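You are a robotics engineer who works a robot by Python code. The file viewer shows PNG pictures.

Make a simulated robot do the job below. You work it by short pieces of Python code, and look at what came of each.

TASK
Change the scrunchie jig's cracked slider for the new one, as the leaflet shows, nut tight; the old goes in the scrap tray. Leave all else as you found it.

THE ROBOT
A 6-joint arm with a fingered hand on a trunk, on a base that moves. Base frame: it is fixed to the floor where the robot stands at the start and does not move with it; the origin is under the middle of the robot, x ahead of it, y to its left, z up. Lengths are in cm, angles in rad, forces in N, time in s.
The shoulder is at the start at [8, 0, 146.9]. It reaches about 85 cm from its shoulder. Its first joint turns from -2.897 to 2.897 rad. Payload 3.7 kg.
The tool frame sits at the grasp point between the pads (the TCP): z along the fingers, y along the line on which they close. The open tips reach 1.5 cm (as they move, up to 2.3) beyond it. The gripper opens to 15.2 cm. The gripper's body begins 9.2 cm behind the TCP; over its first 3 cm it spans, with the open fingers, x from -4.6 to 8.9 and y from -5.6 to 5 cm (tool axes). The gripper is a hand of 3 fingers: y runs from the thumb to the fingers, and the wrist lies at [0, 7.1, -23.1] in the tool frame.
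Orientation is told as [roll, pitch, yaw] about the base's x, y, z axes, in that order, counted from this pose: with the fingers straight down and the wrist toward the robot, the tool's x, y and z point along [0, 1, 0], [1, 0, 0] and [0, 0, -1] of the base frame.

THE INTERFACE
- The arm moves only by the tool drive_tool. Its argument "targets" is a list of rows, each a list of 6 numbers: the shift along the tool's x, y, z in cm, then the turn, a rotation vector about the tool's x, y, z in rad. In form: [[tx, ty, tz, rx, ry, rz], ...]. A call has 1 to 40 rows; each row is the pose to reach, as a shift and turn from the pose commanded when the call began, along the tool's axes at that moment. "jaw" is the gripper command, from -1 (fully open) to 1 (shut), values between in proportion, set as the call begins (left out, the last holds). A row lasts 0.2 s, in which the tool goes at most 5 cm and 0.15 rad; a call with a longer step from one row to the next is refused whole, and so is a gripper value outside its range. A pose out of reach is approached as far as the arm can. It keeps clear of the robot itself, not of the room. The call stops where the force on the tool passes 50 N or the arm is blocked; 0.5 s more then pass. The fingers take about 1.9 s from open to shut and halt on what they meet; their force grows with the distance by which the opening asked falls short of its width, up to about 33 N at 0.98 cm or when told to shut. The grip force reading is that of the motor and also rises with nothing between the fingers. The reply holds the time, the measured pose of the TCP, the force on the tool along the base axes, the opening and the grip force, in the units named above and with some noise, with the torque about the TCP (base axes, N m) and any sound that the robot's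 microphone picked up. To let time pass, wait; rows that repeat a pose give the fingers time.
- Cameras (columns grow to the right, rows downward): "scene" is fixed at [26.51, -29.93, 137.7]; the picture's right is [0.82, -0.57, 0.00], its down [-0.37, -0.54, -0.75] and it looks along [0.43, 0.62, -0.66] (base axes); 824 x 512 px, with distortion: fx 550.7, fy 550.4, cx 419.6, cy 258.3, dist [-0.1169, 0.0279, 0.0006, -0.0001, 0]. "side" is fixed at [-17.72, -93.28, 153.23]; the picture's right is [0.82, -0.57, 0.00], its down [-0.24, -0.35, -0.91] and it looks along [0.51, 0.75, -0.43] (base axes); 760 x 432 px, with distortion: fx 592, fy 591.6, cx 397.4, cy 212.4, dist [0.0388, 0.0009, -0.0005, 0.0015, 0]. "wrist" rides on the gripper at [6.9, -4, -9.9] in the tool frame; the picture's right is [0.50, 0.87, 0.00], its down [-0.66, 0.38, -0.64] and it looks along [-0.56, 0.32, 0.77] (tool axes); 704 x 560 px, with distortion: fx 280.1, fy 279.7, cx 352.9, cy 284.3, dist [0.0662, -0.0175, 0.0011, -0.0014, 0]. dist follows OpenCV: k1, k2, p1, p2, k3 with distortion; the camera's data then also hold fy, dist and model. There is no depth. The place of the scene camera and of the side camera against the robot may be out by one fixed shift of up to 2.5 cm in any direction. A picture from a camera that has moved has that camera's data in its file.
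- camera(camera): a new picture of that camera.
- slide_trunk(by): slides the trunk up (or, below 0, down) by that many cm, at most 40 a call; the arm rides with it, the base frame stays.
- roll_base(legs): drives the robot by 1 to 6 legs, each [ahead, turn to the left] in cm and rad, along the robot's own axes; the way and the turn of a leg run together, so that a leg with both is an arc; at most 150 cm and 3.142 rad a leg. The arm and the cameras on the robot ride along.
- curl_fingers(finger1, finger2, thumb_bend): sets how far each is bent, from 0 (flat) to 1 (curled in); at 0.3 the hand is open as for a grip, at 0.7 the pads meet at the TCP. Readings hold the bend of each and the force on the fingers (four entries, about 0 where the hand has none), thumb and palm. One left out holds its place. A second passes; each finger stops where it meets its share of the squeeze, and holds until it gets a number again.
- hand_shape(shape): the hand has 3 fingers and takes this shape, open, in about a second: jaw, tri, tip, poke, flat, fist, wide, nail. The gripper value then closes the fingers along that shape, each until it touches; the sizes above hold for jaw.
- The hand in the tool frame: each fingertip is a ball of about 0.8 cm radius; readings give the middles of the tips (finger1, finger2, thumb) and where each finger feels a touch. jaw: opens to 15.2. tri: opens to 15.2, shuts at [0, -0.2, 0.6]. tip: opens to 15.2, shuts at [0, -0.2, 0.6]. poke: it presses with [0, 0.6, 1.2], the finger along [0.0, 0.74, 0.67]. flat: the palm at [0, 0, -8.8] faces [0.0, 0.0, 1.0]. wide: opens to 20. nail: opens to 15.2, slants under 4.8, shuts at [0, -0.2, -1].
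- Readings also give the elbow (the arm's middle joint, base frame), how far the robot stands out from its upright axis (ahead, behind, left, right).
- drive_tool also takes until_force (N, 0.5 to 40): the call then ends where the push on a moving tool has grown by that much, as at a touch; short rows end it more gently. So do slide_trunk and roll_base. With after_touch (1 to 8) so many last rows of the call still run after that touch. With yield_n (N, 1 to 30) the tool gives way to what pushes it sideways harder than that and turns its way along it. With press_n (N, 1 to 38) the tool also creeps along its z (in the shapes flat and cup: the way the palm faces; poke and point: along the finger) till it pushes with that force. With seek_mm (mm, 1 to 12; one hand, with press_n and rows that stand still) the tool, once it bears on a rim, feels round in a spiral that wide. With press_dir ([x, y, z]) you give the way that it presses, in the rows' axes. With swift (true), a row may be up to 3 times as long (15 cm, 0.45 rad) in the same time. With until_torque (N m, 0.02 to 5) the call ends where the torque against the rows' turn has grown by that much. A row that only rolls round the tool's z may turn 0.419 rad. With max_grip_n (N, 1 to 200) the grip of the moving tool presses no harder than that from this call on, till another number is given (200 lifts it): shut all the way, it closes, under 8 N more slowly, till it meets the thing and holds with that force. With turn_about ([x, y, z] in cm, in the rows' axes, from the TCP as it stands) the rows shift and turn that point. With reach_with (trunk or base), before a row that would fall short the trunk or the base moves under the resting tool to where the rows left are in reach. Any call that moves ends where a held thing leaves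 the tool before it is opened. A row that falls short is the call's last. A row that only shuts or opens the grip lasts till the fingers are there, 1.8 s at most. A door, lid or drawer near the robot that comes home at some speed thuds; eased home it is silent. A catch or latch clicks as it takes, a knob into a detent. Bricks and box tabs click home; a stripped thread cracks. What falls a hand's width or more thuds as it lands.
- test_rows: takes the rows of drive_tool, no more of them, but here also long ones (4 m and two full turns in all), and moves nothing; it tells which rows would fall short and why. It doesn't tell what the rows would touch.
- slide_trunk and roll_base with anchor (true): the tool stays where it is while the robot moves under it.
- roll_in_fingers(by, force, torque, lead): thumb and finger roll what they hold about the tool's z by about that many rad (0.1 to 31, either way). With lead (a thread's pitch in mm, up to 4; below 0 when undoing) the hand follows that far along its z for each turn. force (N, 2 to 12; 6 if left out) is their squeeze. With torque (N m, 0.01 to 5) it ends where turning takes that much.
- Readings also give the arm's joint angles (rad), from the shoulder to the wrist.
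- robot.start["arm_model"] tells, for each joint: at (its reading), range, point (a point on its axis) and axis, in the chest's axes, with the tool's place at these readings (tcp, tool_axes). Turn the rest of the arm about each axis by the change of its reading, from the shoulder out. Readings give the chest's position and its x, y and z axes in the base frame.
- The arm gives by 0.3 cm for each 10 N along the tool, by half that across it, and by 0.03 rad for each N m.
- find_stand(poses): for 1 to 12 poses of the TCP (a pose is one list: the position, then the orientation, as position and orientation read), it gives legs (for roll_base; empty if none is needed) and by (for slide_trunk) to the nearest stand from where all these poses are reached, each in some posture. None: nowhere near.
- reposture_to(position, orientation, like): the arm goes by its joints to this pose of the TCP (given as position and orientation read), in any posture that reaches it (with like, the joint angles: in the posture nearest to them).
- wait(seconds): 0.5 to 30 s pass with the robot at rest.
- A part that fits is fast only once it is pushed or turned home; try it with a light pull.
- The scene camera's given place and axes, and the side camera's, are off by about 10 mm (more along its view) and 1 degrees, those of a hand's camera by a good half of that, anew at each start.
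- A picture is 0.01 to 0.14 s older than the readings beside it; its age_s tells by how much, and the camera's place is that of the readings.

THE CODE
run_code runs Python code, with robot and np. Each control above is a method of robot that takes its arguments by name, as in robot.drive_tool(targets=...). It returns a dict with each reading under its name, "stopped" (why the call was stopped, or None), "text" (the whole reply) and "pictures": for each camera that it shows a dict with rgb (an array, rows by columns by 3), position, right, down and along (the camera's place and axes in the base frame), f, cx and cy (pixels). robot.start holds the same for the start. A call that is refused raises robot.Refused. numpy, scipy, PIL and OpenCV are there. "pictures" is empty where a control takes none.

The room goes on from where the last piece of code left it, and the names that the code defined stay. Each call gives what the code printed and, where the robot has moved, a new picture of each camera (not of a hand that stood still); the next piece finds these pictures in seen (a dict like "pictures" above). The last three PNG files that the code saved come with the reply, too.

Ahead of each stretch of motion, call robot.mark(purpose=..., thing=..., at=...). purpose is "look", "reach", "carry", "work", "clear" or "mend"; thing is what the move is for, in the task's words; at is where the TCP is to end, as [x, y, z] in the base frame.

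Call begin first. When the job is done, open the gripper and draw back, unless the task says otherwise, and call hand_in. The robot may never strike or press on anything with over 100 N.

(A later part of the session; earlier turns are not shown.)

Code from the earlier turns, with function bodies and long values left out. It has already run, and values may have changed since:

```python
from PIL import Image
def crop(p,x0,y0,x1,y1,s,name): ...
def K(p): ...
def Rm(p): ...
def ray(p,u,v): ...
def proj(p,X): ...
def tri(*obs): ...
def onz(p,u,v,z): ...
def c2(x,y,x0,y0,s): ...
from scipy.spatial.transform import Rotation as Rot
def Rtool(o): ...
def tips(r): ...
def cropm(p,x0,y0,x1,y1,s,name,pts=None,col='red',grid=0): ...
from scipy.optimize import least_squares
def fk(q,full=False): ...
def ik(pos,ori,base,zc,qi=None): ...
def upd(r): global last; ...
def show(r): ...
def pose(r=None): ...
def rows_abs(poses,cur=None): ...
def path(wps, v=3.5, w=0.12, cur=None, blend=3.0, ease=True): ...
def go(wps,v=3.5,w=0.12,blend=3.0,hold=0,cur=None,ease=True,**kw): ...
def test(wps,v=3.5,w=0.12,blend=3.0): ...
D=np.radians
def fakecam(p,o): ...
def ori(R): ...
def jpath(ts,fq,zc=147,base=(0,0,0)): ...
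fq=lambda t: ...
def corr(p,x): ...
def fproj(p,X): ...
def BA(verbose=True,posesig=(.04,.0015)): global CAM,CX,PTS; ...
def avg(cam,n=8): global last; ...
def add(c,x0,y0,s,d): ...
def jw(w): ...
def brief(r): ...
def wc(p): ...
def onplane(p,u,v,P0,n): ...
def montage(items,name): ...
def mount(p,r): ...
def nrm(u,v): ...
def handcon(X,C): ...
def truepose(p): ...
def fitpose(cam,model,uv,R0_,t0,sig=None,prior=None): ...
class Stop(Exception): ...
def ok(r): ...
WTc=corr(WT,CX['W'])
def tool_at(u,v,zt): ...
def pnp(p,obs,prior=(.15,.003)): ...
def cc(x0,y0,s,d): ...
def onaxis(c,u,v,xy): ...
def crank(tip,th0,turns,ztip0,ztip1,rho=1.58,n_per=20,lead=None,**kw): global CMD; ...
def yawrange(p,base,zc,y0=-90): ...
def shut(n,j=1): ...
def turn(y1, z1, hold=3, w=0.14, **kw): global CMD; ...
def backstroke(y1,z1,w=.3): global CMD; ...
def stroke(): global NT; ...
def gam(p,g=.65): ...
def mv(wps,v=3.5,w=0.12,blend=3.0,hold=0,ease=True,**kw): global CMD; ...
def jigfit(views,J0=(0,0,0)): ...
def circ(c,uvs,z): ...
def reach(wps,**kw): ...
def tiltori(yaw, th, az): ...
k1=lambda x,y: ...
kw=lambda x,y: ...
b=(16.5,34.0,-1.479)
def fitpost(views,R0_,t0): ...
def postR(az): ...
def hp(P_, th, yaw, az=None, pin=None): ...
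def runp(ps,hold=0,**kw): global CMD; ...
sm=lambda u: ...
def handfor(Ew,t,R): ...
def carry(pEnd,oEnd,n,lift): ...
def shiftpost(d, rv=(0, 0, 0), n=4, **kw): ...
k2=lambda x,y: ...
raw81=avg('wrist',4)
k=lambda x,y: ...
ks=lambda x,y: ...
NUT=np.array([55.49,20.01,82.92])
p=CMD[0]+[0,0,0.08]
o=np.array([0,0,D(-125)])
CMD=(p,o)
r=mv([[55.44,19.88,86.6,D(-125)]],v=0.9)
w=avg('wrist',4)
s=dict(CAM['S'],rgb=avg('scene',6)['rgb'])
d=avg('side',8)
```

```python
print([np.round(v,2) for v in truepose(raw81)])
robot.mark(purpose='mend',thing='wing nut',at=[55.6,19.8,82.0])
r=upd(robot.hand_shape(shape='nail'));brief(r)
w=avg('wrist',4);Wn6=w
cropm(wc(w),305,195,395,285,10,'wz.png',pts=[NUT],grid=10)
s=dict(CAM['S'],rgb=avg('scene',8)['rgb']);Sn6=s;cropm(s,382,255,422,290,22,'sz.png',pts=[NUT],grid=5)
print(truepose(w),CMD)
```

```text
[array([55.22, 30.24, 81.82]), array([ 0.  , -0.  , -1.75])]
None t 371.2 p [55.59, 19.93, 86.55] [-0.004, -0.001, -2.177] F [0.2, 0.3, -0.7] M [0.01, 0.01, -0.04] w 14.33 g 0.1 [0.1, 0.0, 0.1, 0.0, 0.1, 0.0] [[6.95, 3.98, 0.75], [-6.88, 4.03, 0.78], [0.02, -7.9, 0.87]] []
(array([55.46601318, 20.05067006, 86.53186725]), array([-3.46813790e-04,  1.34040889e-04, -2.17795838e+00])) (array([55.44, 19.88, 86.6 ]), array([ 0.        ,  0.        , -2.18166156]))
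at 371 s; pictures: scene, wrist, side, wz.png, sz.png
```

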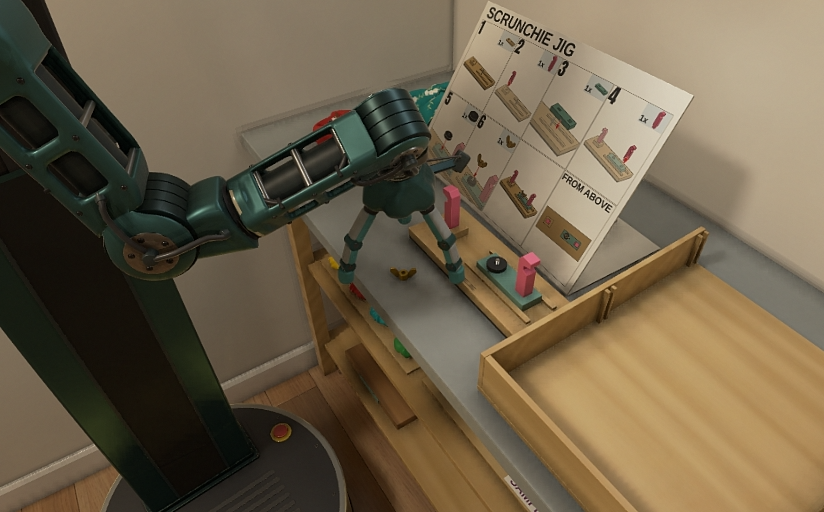

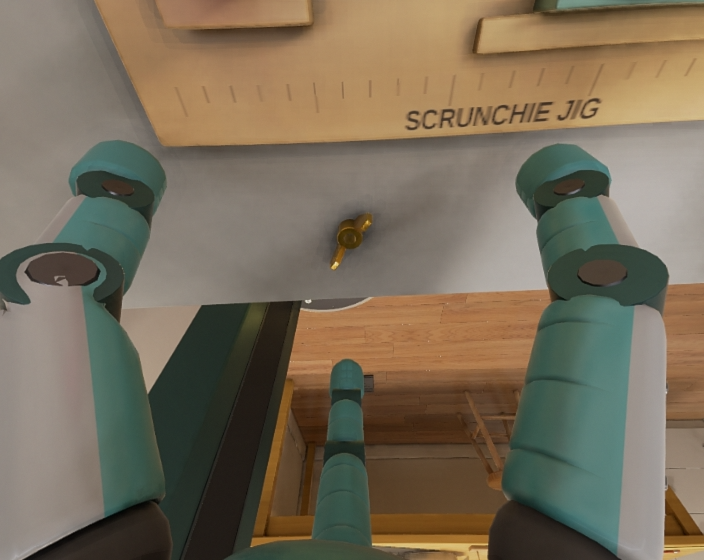

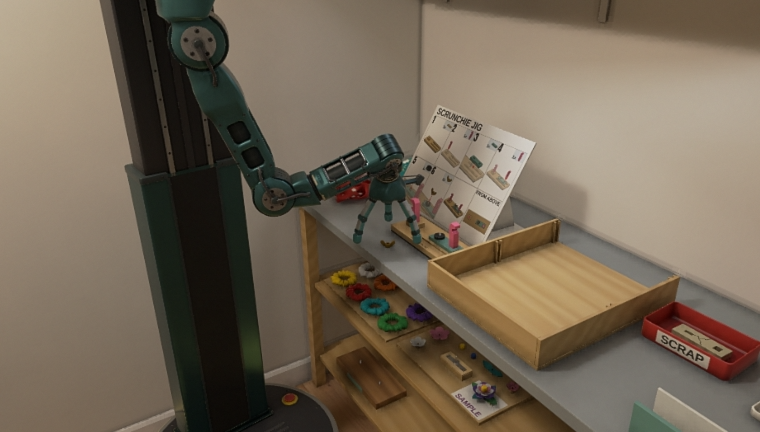

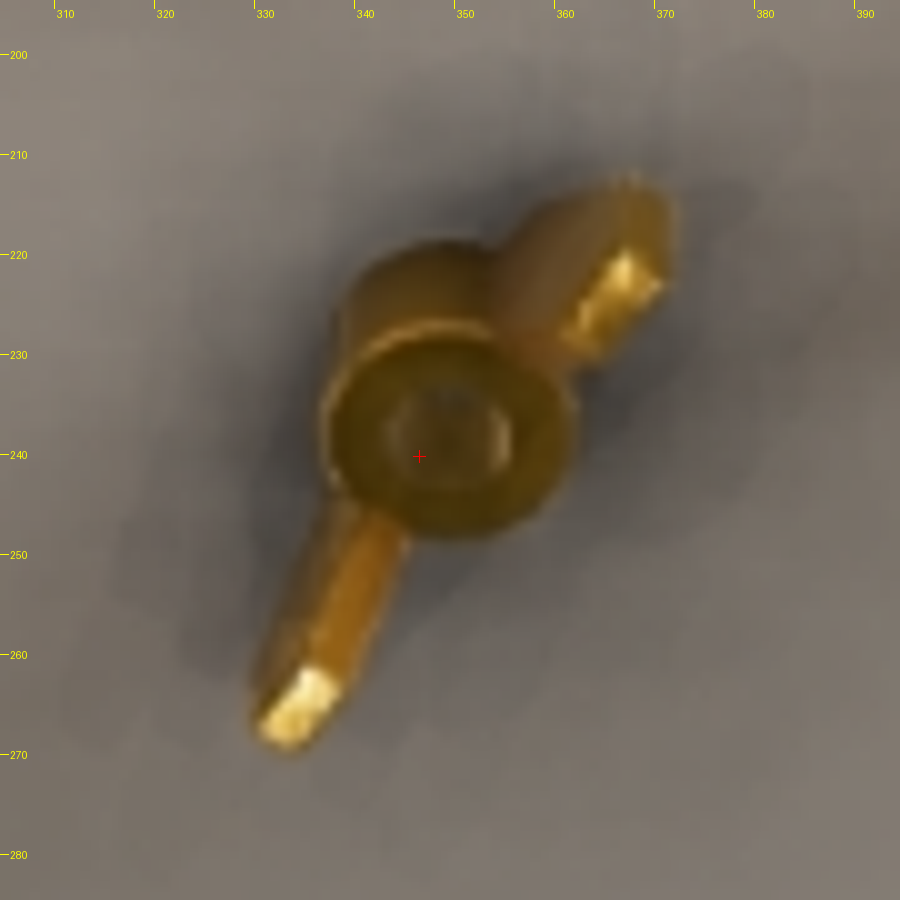

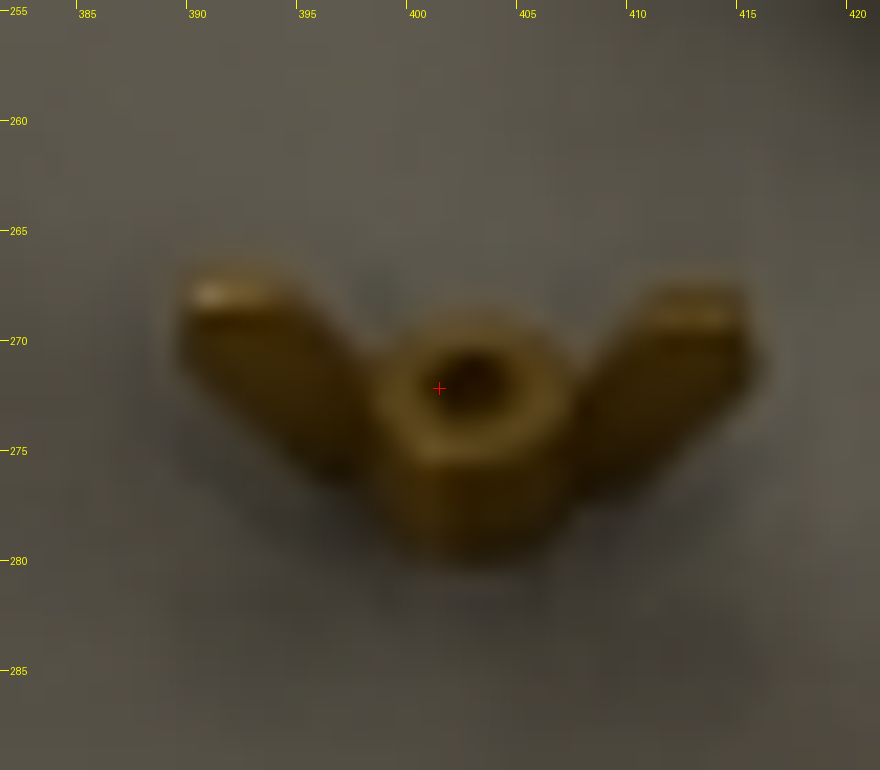

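```python
c=wc(Wn6)
print(onz(c,349.3,238.2,82.92), onz(s,402.9,272.2,82.92), tri((c,349.3,238.2),(s,402.9,272.2)))
a=onz(c,367.5,222.5,83.8);b2=onz(c,334.5,265,83.8);print(a,b2,(a+b2)/2,np.degrees(np.arctan2(*(b2-a)[1::-1])))
a=onz(s,392.3,267.5,83.8);b2=onz(s,413.1,268.4,83.8);print(a,b2,(a+b2)/2,np.degrees(np.arctan2(*(a-b2)[1::-1])))
print(robot.test_rows(targets=rows_abs(path([[55.6,19.7,81.6,D(-130)]],1,.12,CMD,2.0,True),CMD))['text'][:300])
for z in (86.0,86.6,87,87.5,88,89,90,91,92,93):
    print(z,[v[0] for v in yawrange([65.25,11.05,z],b,135.5,-110)])
```

```text
[55.6  19.85 82.92] [55.65 19.89 82.92] (array([55.63, 19.85, 82.97]), [0.0, 0.0])
[56.92 18.84 83.8 ] [54.52 20.75 83.8 ] [55.72  19.795 83.8  ] 141.48605644991017
[54.47 20.76 83.8 ] [56.77 18.92 83.8 ] [55.62 19.84 83.8 ] 141.34019174590998
every row is in reach
fingertips at the last pose, as now bent (base frame): [[58.5, 11.9, 80.9], [47.5, 21.2, 80.9], [61.1, 26.2, 80.9]]
86.0 [-188, -74]
86.6 [-188, -70]
87 [-188, -68]
87.5 [-188, -66]
88 [-188, -62]
89 [-188, -56]
90 [-188, -80]
91 [-188, -86]
92 [-188, -92]
93 [-188, -96]
at 371 s; pictures: scene, wrist, side
```

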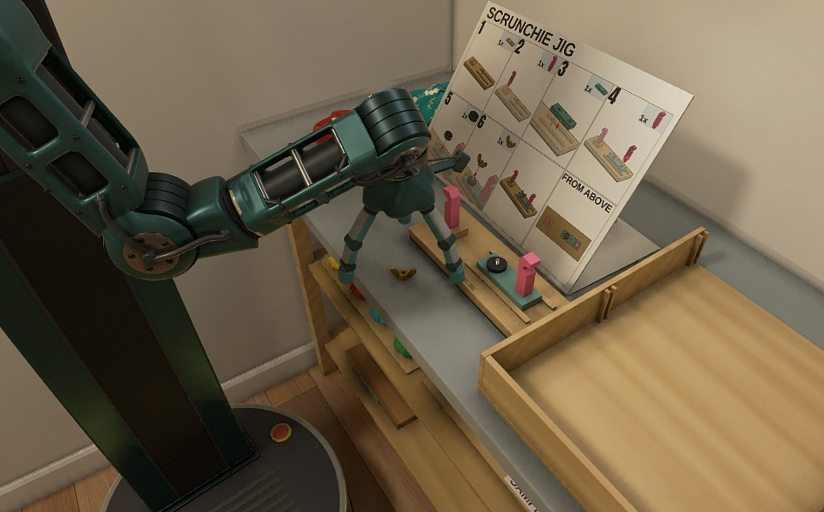

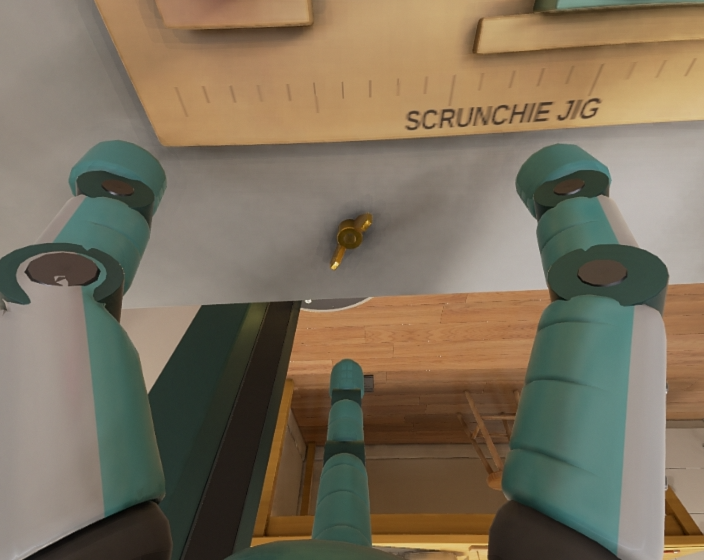

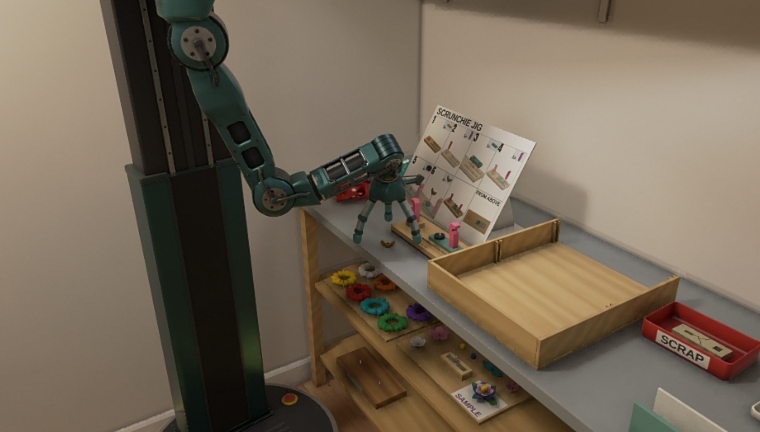

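```python
NUT=np.array([55.62,19.85,82.93])
r=mv([[55.62,19.72,84.3,D(-128.6)]],v=0.33,w=.05,jaw=jw(3.3));ok(r)
r=mv([[55.62,19.72,82.35,D(-128.6)]],v=0.6,until_force=3);brief(r)
w=avg('wrist',4);Wn7=w
cropm(wc(w),280,230,420,360,7,'wz.png',pts=[NUT],grid=10)
s=dict(CAM['S'],rgb=avg('scene',6)['rgb']);cropm(s,362,235,442,300,12,'sz.png',pts=[NUT],grid=10)
print(truepose(w),CMD)
```

```text
None t 373.7 p [55.74, 19.82, 84.26] [-0.004, -0.001, -2.241] F [-0.4, 0.0, -0.2] M [-0.02, 0.01, -0.04] w 3.3 g 0.1 [0.0, 0.1, 0.0, 0.0, 0.1, 0.0] [[2.06, 1.25, -1.08], [-2.13, 1.22, -1.0], [-0.04, -2.7, -0.92]] ["joints allow a turn about the tool's z of: [0.873, -0.698]"]
None t 375.2 p [55.66, 19.82, 82.33] [-0.004, -0.001, -2.241] F [-0.2, 0.7, 0.8] M [-0.01, 0.01, 0.03] w 3.36 g 0.1 [0.1, 0.0, 0.0, 0.0, 0.1, 0.0] [[2.22, 1.34, -1.01], [-2.13, 1.22, -1.0], [0.01, -2.53, -1.07]] ["joints allow a turn about the tool's z of: [0.873, -0.698]"]
(array([55.64940111, 19.92251185, 82.41370526]), array([-2.52508660e-03,  9.56176505e-04, -2.23860447e+00])) (array([55.62, 19.72, 82.35]), array([ 0.        ,  0.        , -2.24449342]))
at 375 s; pictures: scene, wrist, side, wz.png, sz.png
```

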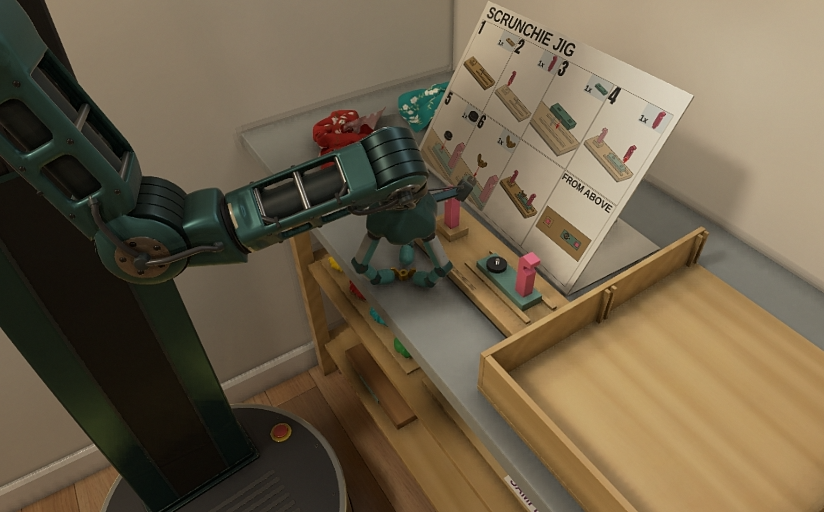

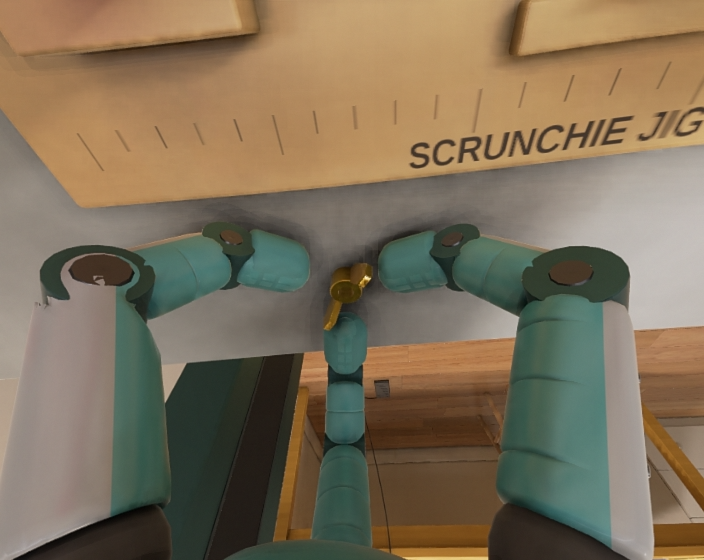

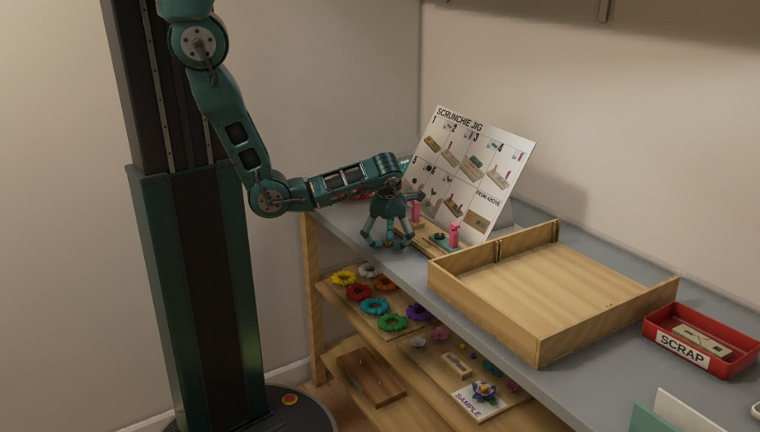

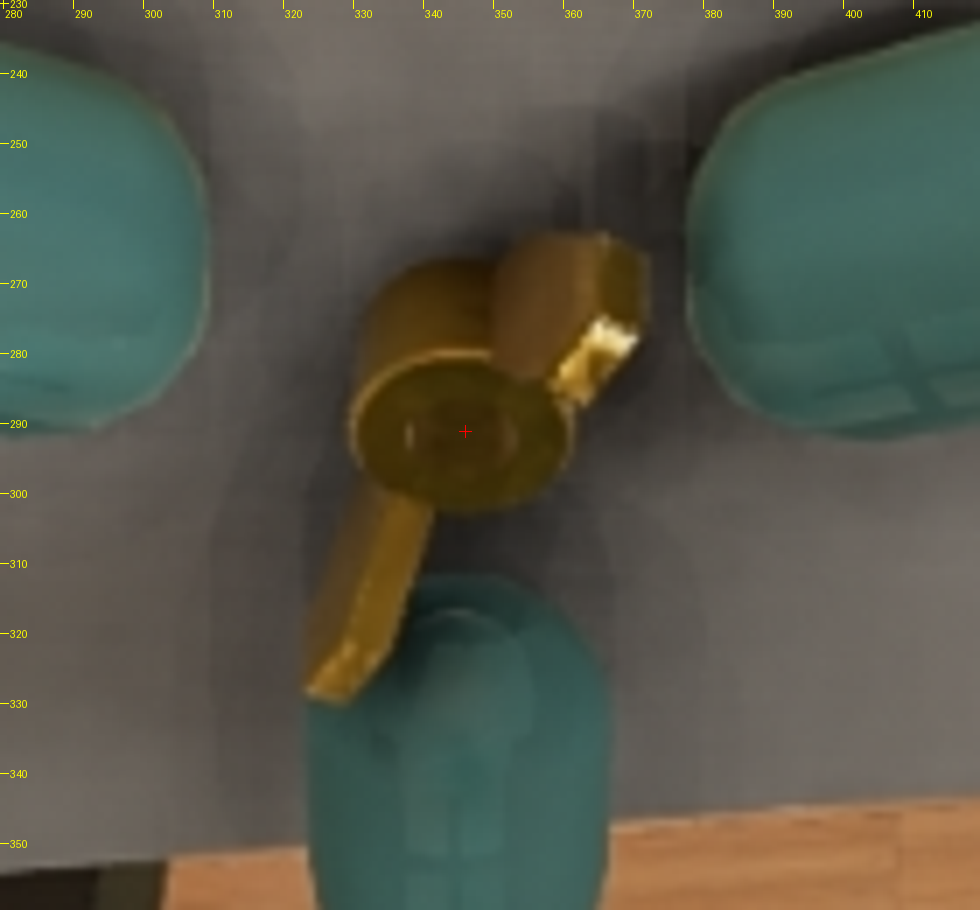

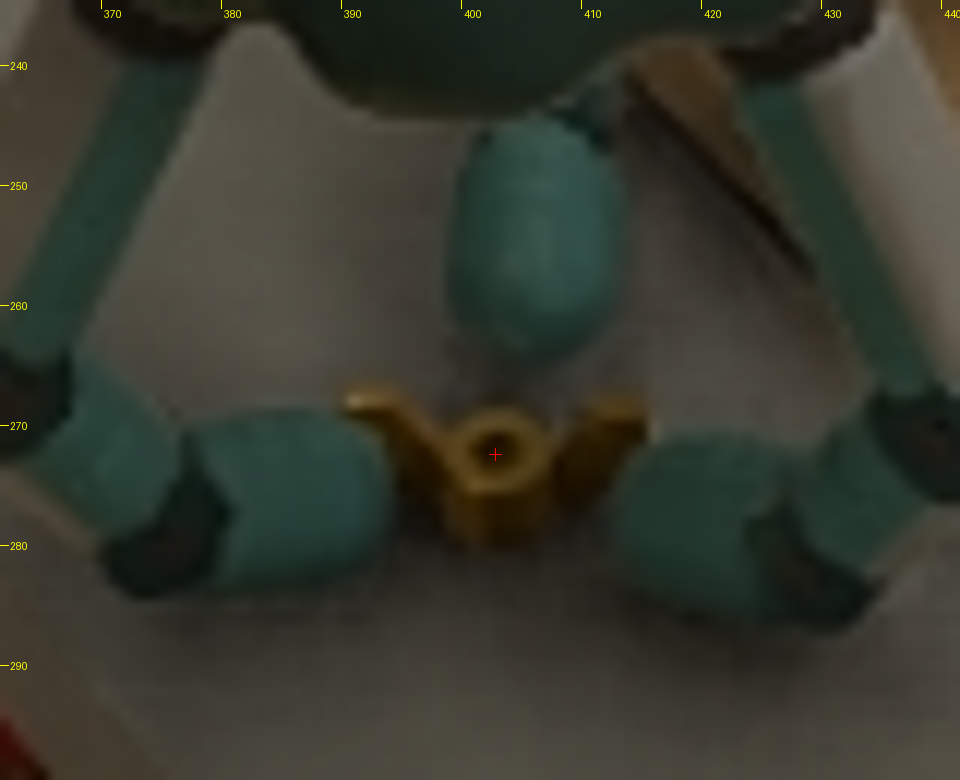

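```python
r=upd(robot.drive_tool(targets=[[0]*6]*6,press_n=3));brief(r)
r=upd(robot.drive_tool(targets=[[0]*6]*12,jaw=1,max_grip_n=5,press_n=3));brief(r)
CMD=pose(r)
w=avg('wrist',4);Wn8=w
cropm(wc(w),280,230,420,360,7,'wz.png',pts=[NUT],grid=10)
s=dict(CAM['S'],rgb=avg('scene',6)['rgb']);Sn8=s;cropm(s,362,235,442,300,12,'sz.png',pts=[NUT],grid=10)
print(truepose(w),CMD)
```

```text
None t 376.6 p [55.6, 19.87, 81.88] [-0.002, 0.0, -2.241] F [-0.3, 0.7, 4.0] M [0.05, -0.07, -0.03] w 3.36 g 0.1 [1.5, 0.2, 0.0, 0.0, 2.1, 0.1] [[2.24, 1.11, -1.0], [-2.13, 1.22, -1.0], [0.01, -2.53, -1.07]] ['mean force: [-0.04, 0.09, 0.61]', 'touch: [[2.05, 1.21, -0.17], -, [-0.05, -2.43, -0.23]]', "joints allow a turn about the tool's z of: [0.873, -0.873]"]
None t 379.5 p [55.66, 19.77, 81.7] [-0.004, 0.0, -2.24] F [1.0, 0.8, 1.7] M [0.04, -0.03, 0.02] w 1.19 g 5.0 [2.2, 5.4, 0.0, 0.0, 7.8, 0.0] [[0.95, 0.67, -1.05], [-1.02, 0.56, -0.96], [-0.01, -1.51, -0.98]] ['mean force: [0.43, 0.35, 2.99]', 'touch: [[0.42, 0.15, -0.92], [-0.8, 0.18, -1.04], [-0.05, -1.07, -0.81]]', "joints allow a turn about the tool's z of: [0.873, -0.873]"]
(array([55.67895559, 19.88446802, 81.7442931 ]), array([-1.94254077e-03, -2.04060141e-04, -2.24044069e+00])) (array([55.66, 19.77, 81.7 ]), array([-0.004,  0.   , -2.24 ]))
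at 380 s; pictures: scene, wrist, side, wz.png, sz.png
```

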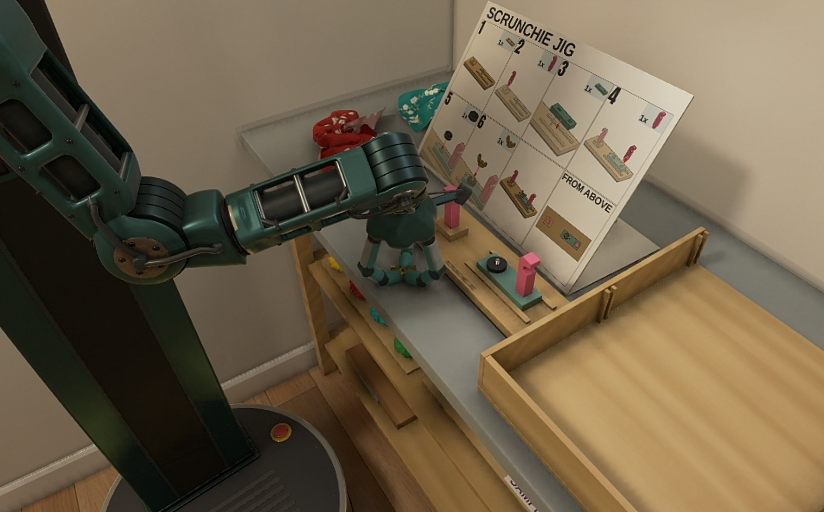

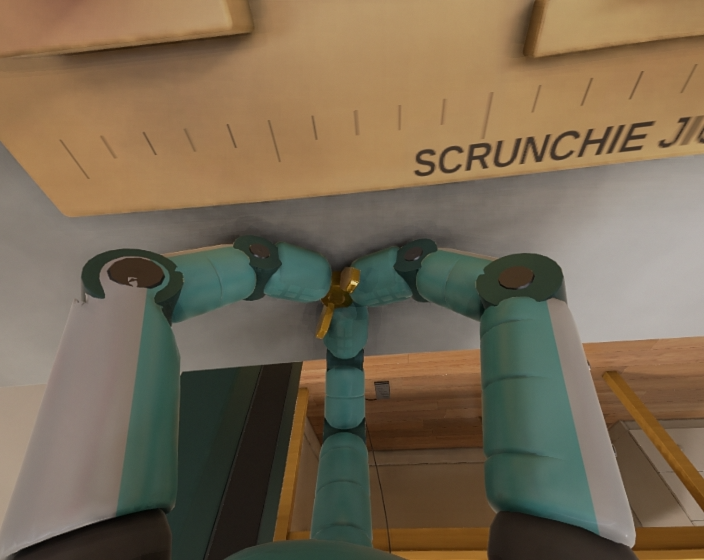

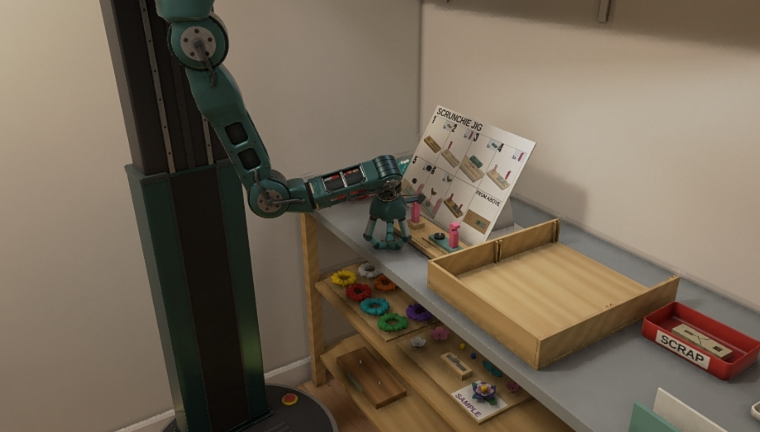

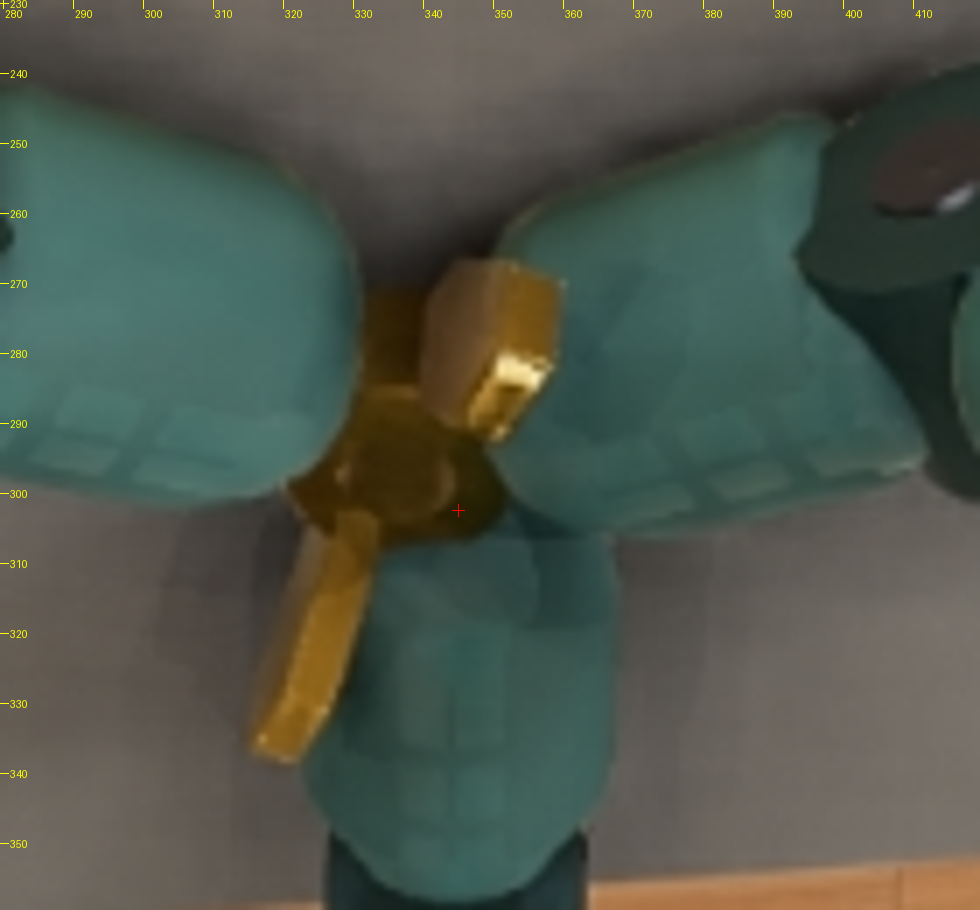

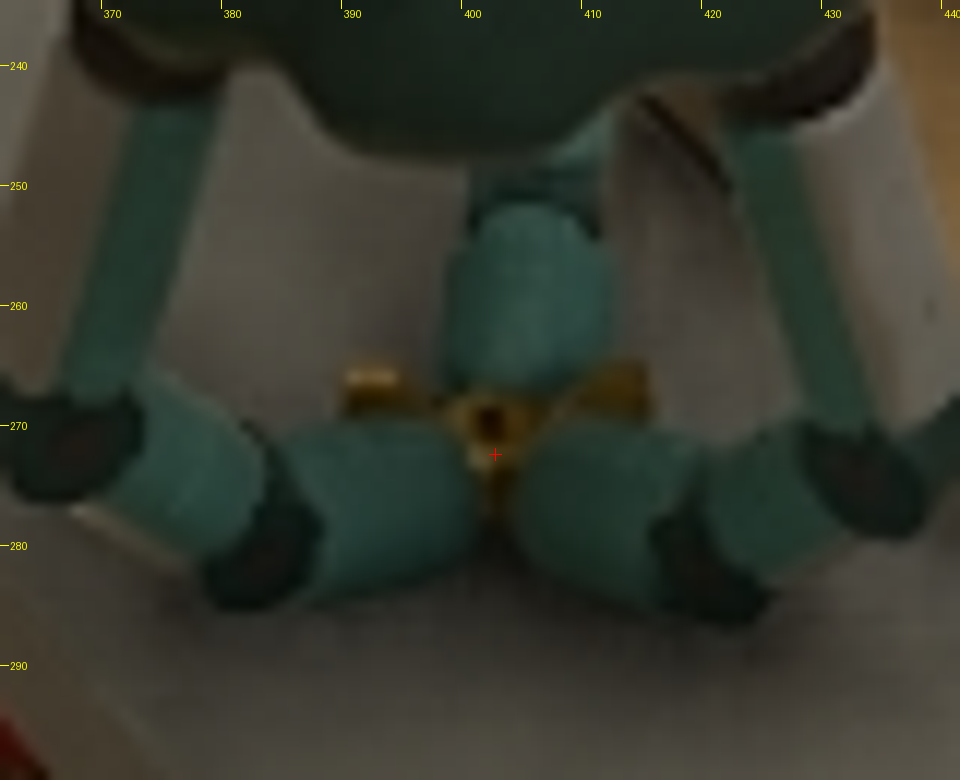

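```python
robot.mark(purpose='carry',thing='wing nut',at=[65.25,11.05,86.9])
CMD=(CMD[0],np.array([0,0,CMD[1][2]]))
r=mv([[55.66,19.75,85.0,CMD[1][2]]],v=0.8,hold=1);brief(r)
w=avg('wrist',6);Wn9=w
cropm(wc(w),280,230,420,360,7,'wz.png',grid=10)
s=dict(CAM['S'],rgb=avg('scene',8)['rgb']);Sn9=s;cropm(s,362,222,442,287,12,'sz.png',grid=10)
d=avg('side',8);crop(d,360,210,420,260,14,'dz.png')
```

```text
None t 381.4 p [55.67, 19.84, 84.73] [-0.004, -0.001, -2.241] F [0.1, -0.4, -0.6] M [-0.04, -0.04, 0.0] w 1.09 g 4.7 [2.0, 4.4, 0.0, 0.0, 4.7, 0.0] [[0.94, 0.67, -0.95], [-1.09, 0.71, -1.04], [-0.01, -1.51, -0.98]] ['touch: [[0.43, 0.1, -0.97], [-0.81, 0.19, -1.04], [-0.23, -0.98, -1.05]]', "joints allow a turn about the tool's z of: [0.873, -0.698]"]
at 381 s; pictures: scene, wrist, side, wz.png, sz.png, dz.png
```

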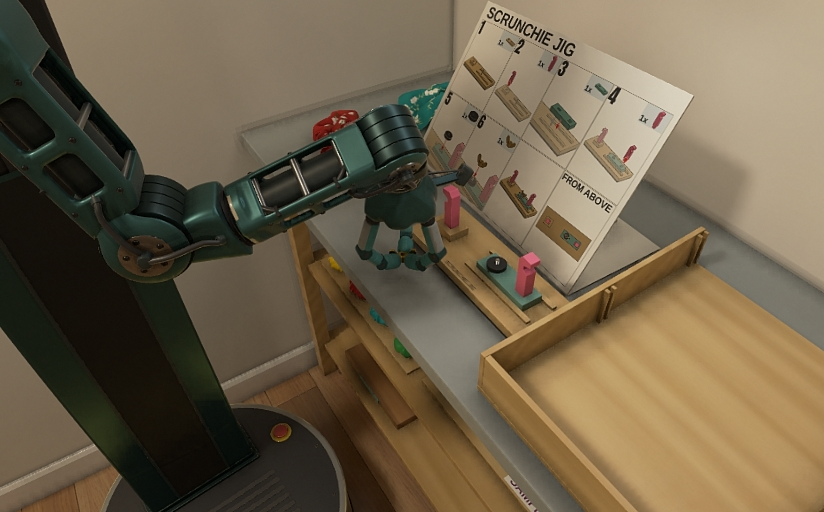

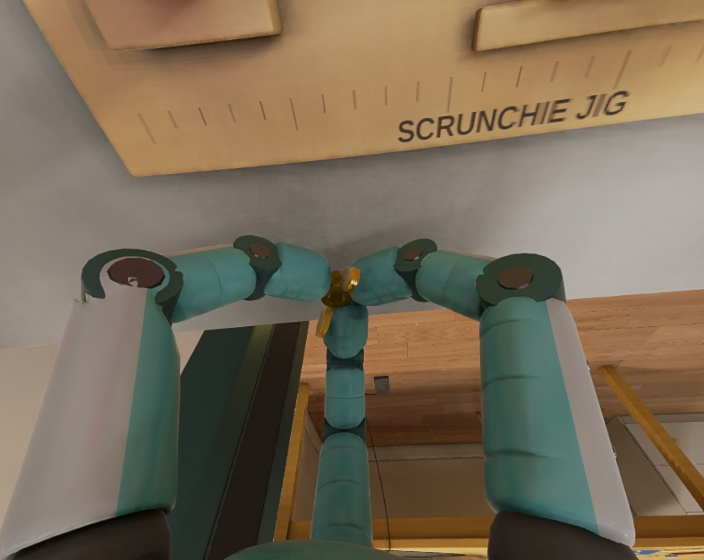

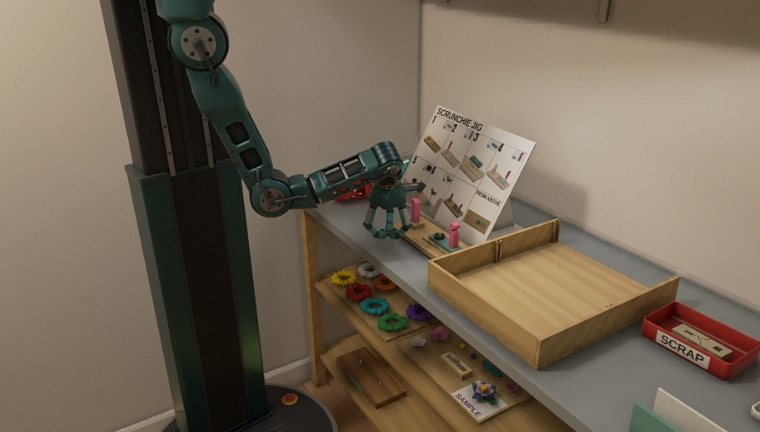

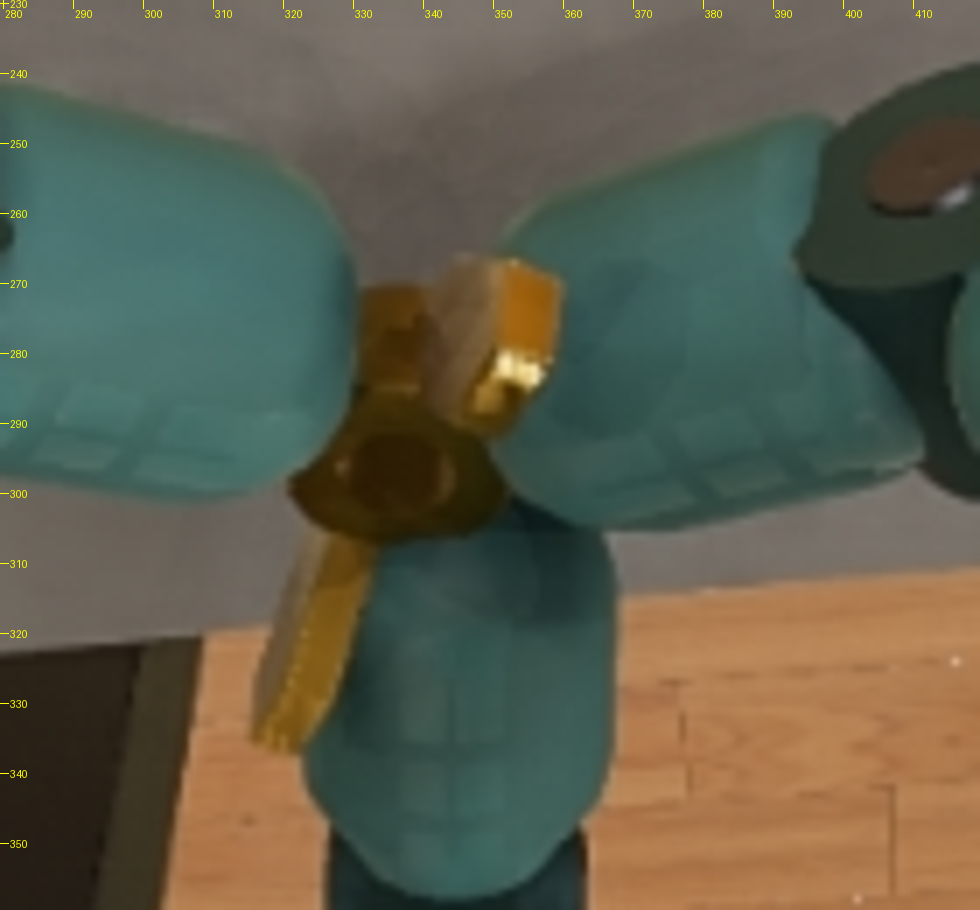

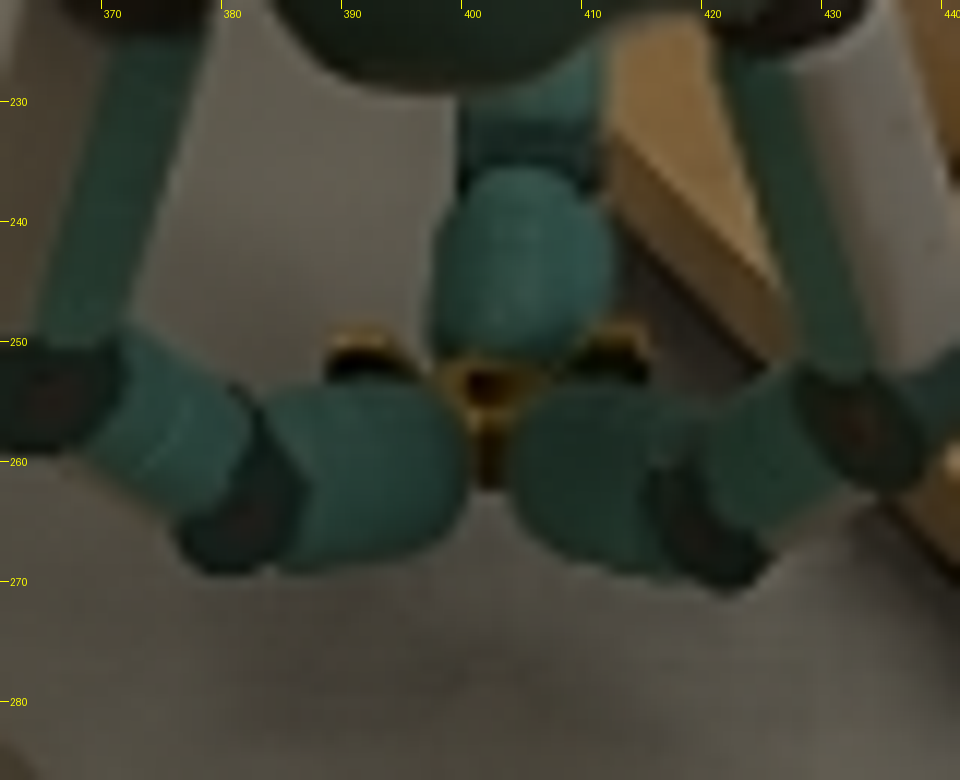

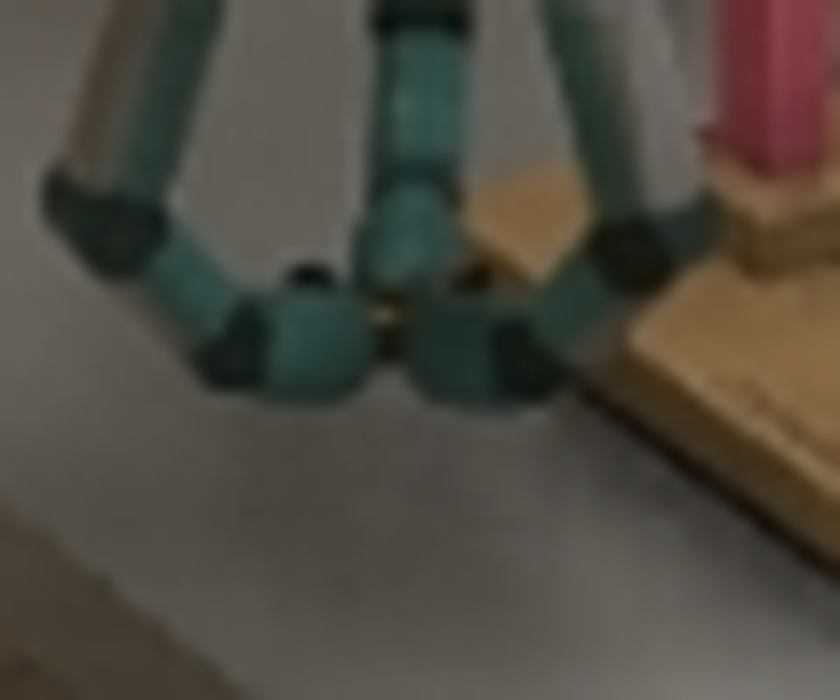

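```python
CMD=(np.array([55.62,19.70,84.75]),np.array([0,0,D(-128.6)]))
def cmp(imgs,box,s,name):
    ims=[]
    for p in imgs:
        cropm(p,*box,s,'t.png',grid=5); ims.append(np.array(Image.open('t.png')))
    Image.fromarray(np.hstack(ims)).save(name)
def gam(p,g=0.6):
    q=dict(p); q['rgb']=(255*(p['rgb']/255.)**g).astype(np.uint8); return q
cmp([gam(Wn7),gam(Wn9)],(310,255,380,345),11,'m.png')
print(tool_at(336,296.3,-1.2),tool_at(345.4,291.5,-0.55))
```

```text
[ 0.11004932 -0.43199546 -1.2       ] [ 0.01822562  0.04467794 -0.55      ]
at 381 s; pictures: t.png, m.png
```

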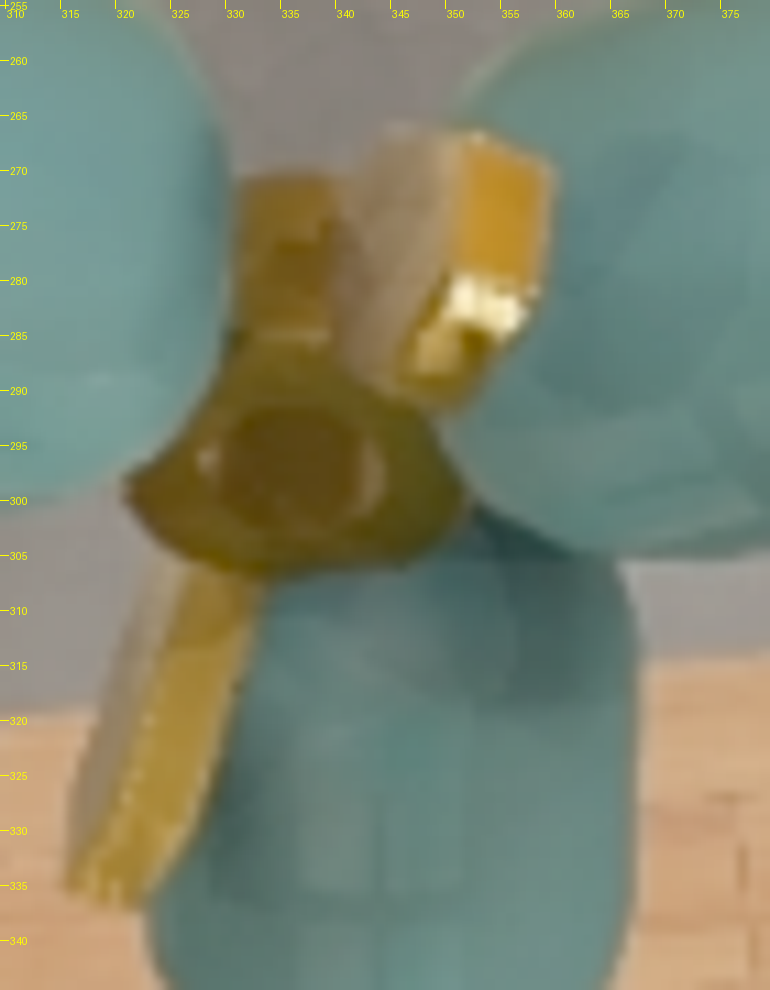

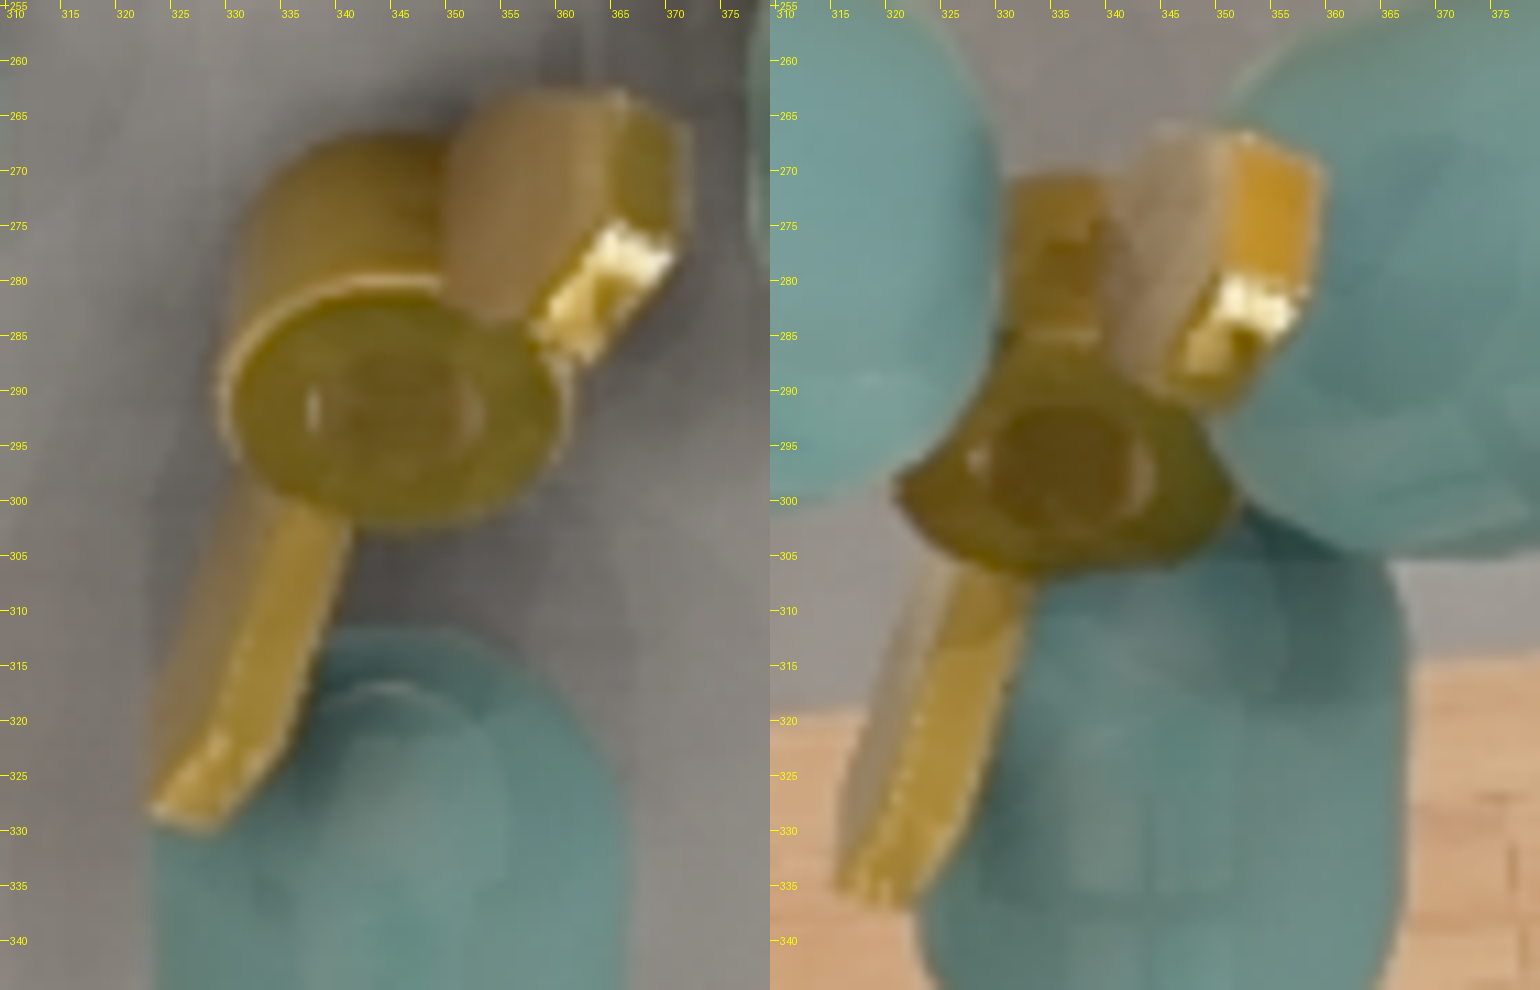

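```python
src=[(345.4,291.5,0),(345,266.3,-.88),(345,279.5,0),(365,262.8,.45),(372,266.3,.45),(364.3,274.8,.9),(370.8,277.8,.9),(323,328.3,.9),(329.5,330,.9)]
dst=np.array([(336,296.5),(336,270.2),(336,284.7),(352,266.3),(359.6,269.5),(351,279.3),(358.3,282),(315.3,335.5),(322.3,337.2)])
X0=np.array([tool_at(u,v,-0.55-h) for u,v,h in src]);XN=X0-X0[0];print(XN.round(2))
def fitnut(dst,idx=None,z0=-1.2,sz=.1):
    idx=list(range(len(XN))) if idx is None else idx
    f=lambda x:np.r_[((fproj(WTc,Rot.from_rotvec(x[3:]).apply(XN[idx])+x[:3])-dst)/.4).ravel(),(x[2]-z0)/sz]
    s_=least_squares(f,[0,0,z0,0,0,0]);J=s_.jac;sd=np.sqrt(np.diag(np.linalg.inv(J.T@J)))
    print('pos',s_.x[:3].round(2),'rot deg',np.degrees(s_.x[3:]).round(1),'sd',sd[:3].round(2),np.degrees(sd[3:]).round(1),'res',(np.abs(s_.fun[:-1]).max()*.4).round(2));return s_.x
xn=fitnut(dst)
NB=xn[:3]+Rot.from_rotvec(xn[3:]).apply([0,0,.88]);print('bottom',NB)
```

```text
[[ 0.    0.    0.  ]
 [ 0.6  -0.37  0.88]
 [ 0.58 -0.34  0.  ]
 [ 1.99 -0.26 -0.45]
 [ 1.98  0.06 -0.45]
 [ 1.78 -0.18 -0.9 ]
 [ 1.78  0.11 -0.9 ]
 [-1.66 -0.17 -0.9 ]
 [-1.62  0.12 -0.9 ]]
pos [ 0.02 -0.35 -1.09] rot deg [-1.7  0.8 -4.1] sd [0.05 0.02 0.05] [0.6 0.4 0.3] res 1.13
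bottom [ 0.03432799 -0.32508094 -0.21391817]
at 381 s; pictures: none, as the robot has not moved
```

```python
NBT=np.array([0.06,-0.36,-0.27])
r=mv([[56.6,18.8,89.3,D(-124)],[64.6,11.3,89.2,D(-86)],[65.35,10.72,88.0,D(-72)]],v=2.2,w=.1,blend=2.0,hold=1);ok(r)
w=avg('wrist',6);Wn10=w
cropm(wc(gam(w,.75)),290,215,410,345,8,'wz.png',pts=[PTS['stud']],grid=10)
s=dict(CAM['S'],rgb=avg('scene',8)['rgb']);Sn10=s;cropm(s,457,220,537,285,12,'sz.png',pts=[PTS['stud']],grid=10)
print(truepose(w),CMD)
```

```text
None t 384.7 p [65.51, 10.86, 88.1] [-0.001, 0.005, -1.258] F [0.1, 0.1, -0.5] M [0.0, 0.01, -0.03] w 1.18 g 5.2 [1.5, 5.0, 0.0, 0.0, 5.0, 0.0] [[0.94, 0.67, -0.95], [-1.05, 0.65, -0.99], [-0.01, -1.51, -0.98]] ['touch: [[0.56, 0.13, -0.95], [-0.77, 0.29, -0.92], [-0.16, -0.92, -1.01]]', "joints allow a turn about the tool's z of: [1.92, 0.0]"]
(array([65.48745456, 10.87151585, 88.13693043]), array([ 5.19184793e-04,  4.89831245e-03, -1.25825717e+00])) (array([65.35, 10.72, 88.  ]), array([ 0.        ,  0.        , -1.25663706]))
at 385 s; pictures: scene, wrist, side, wz.png, sz.png
```

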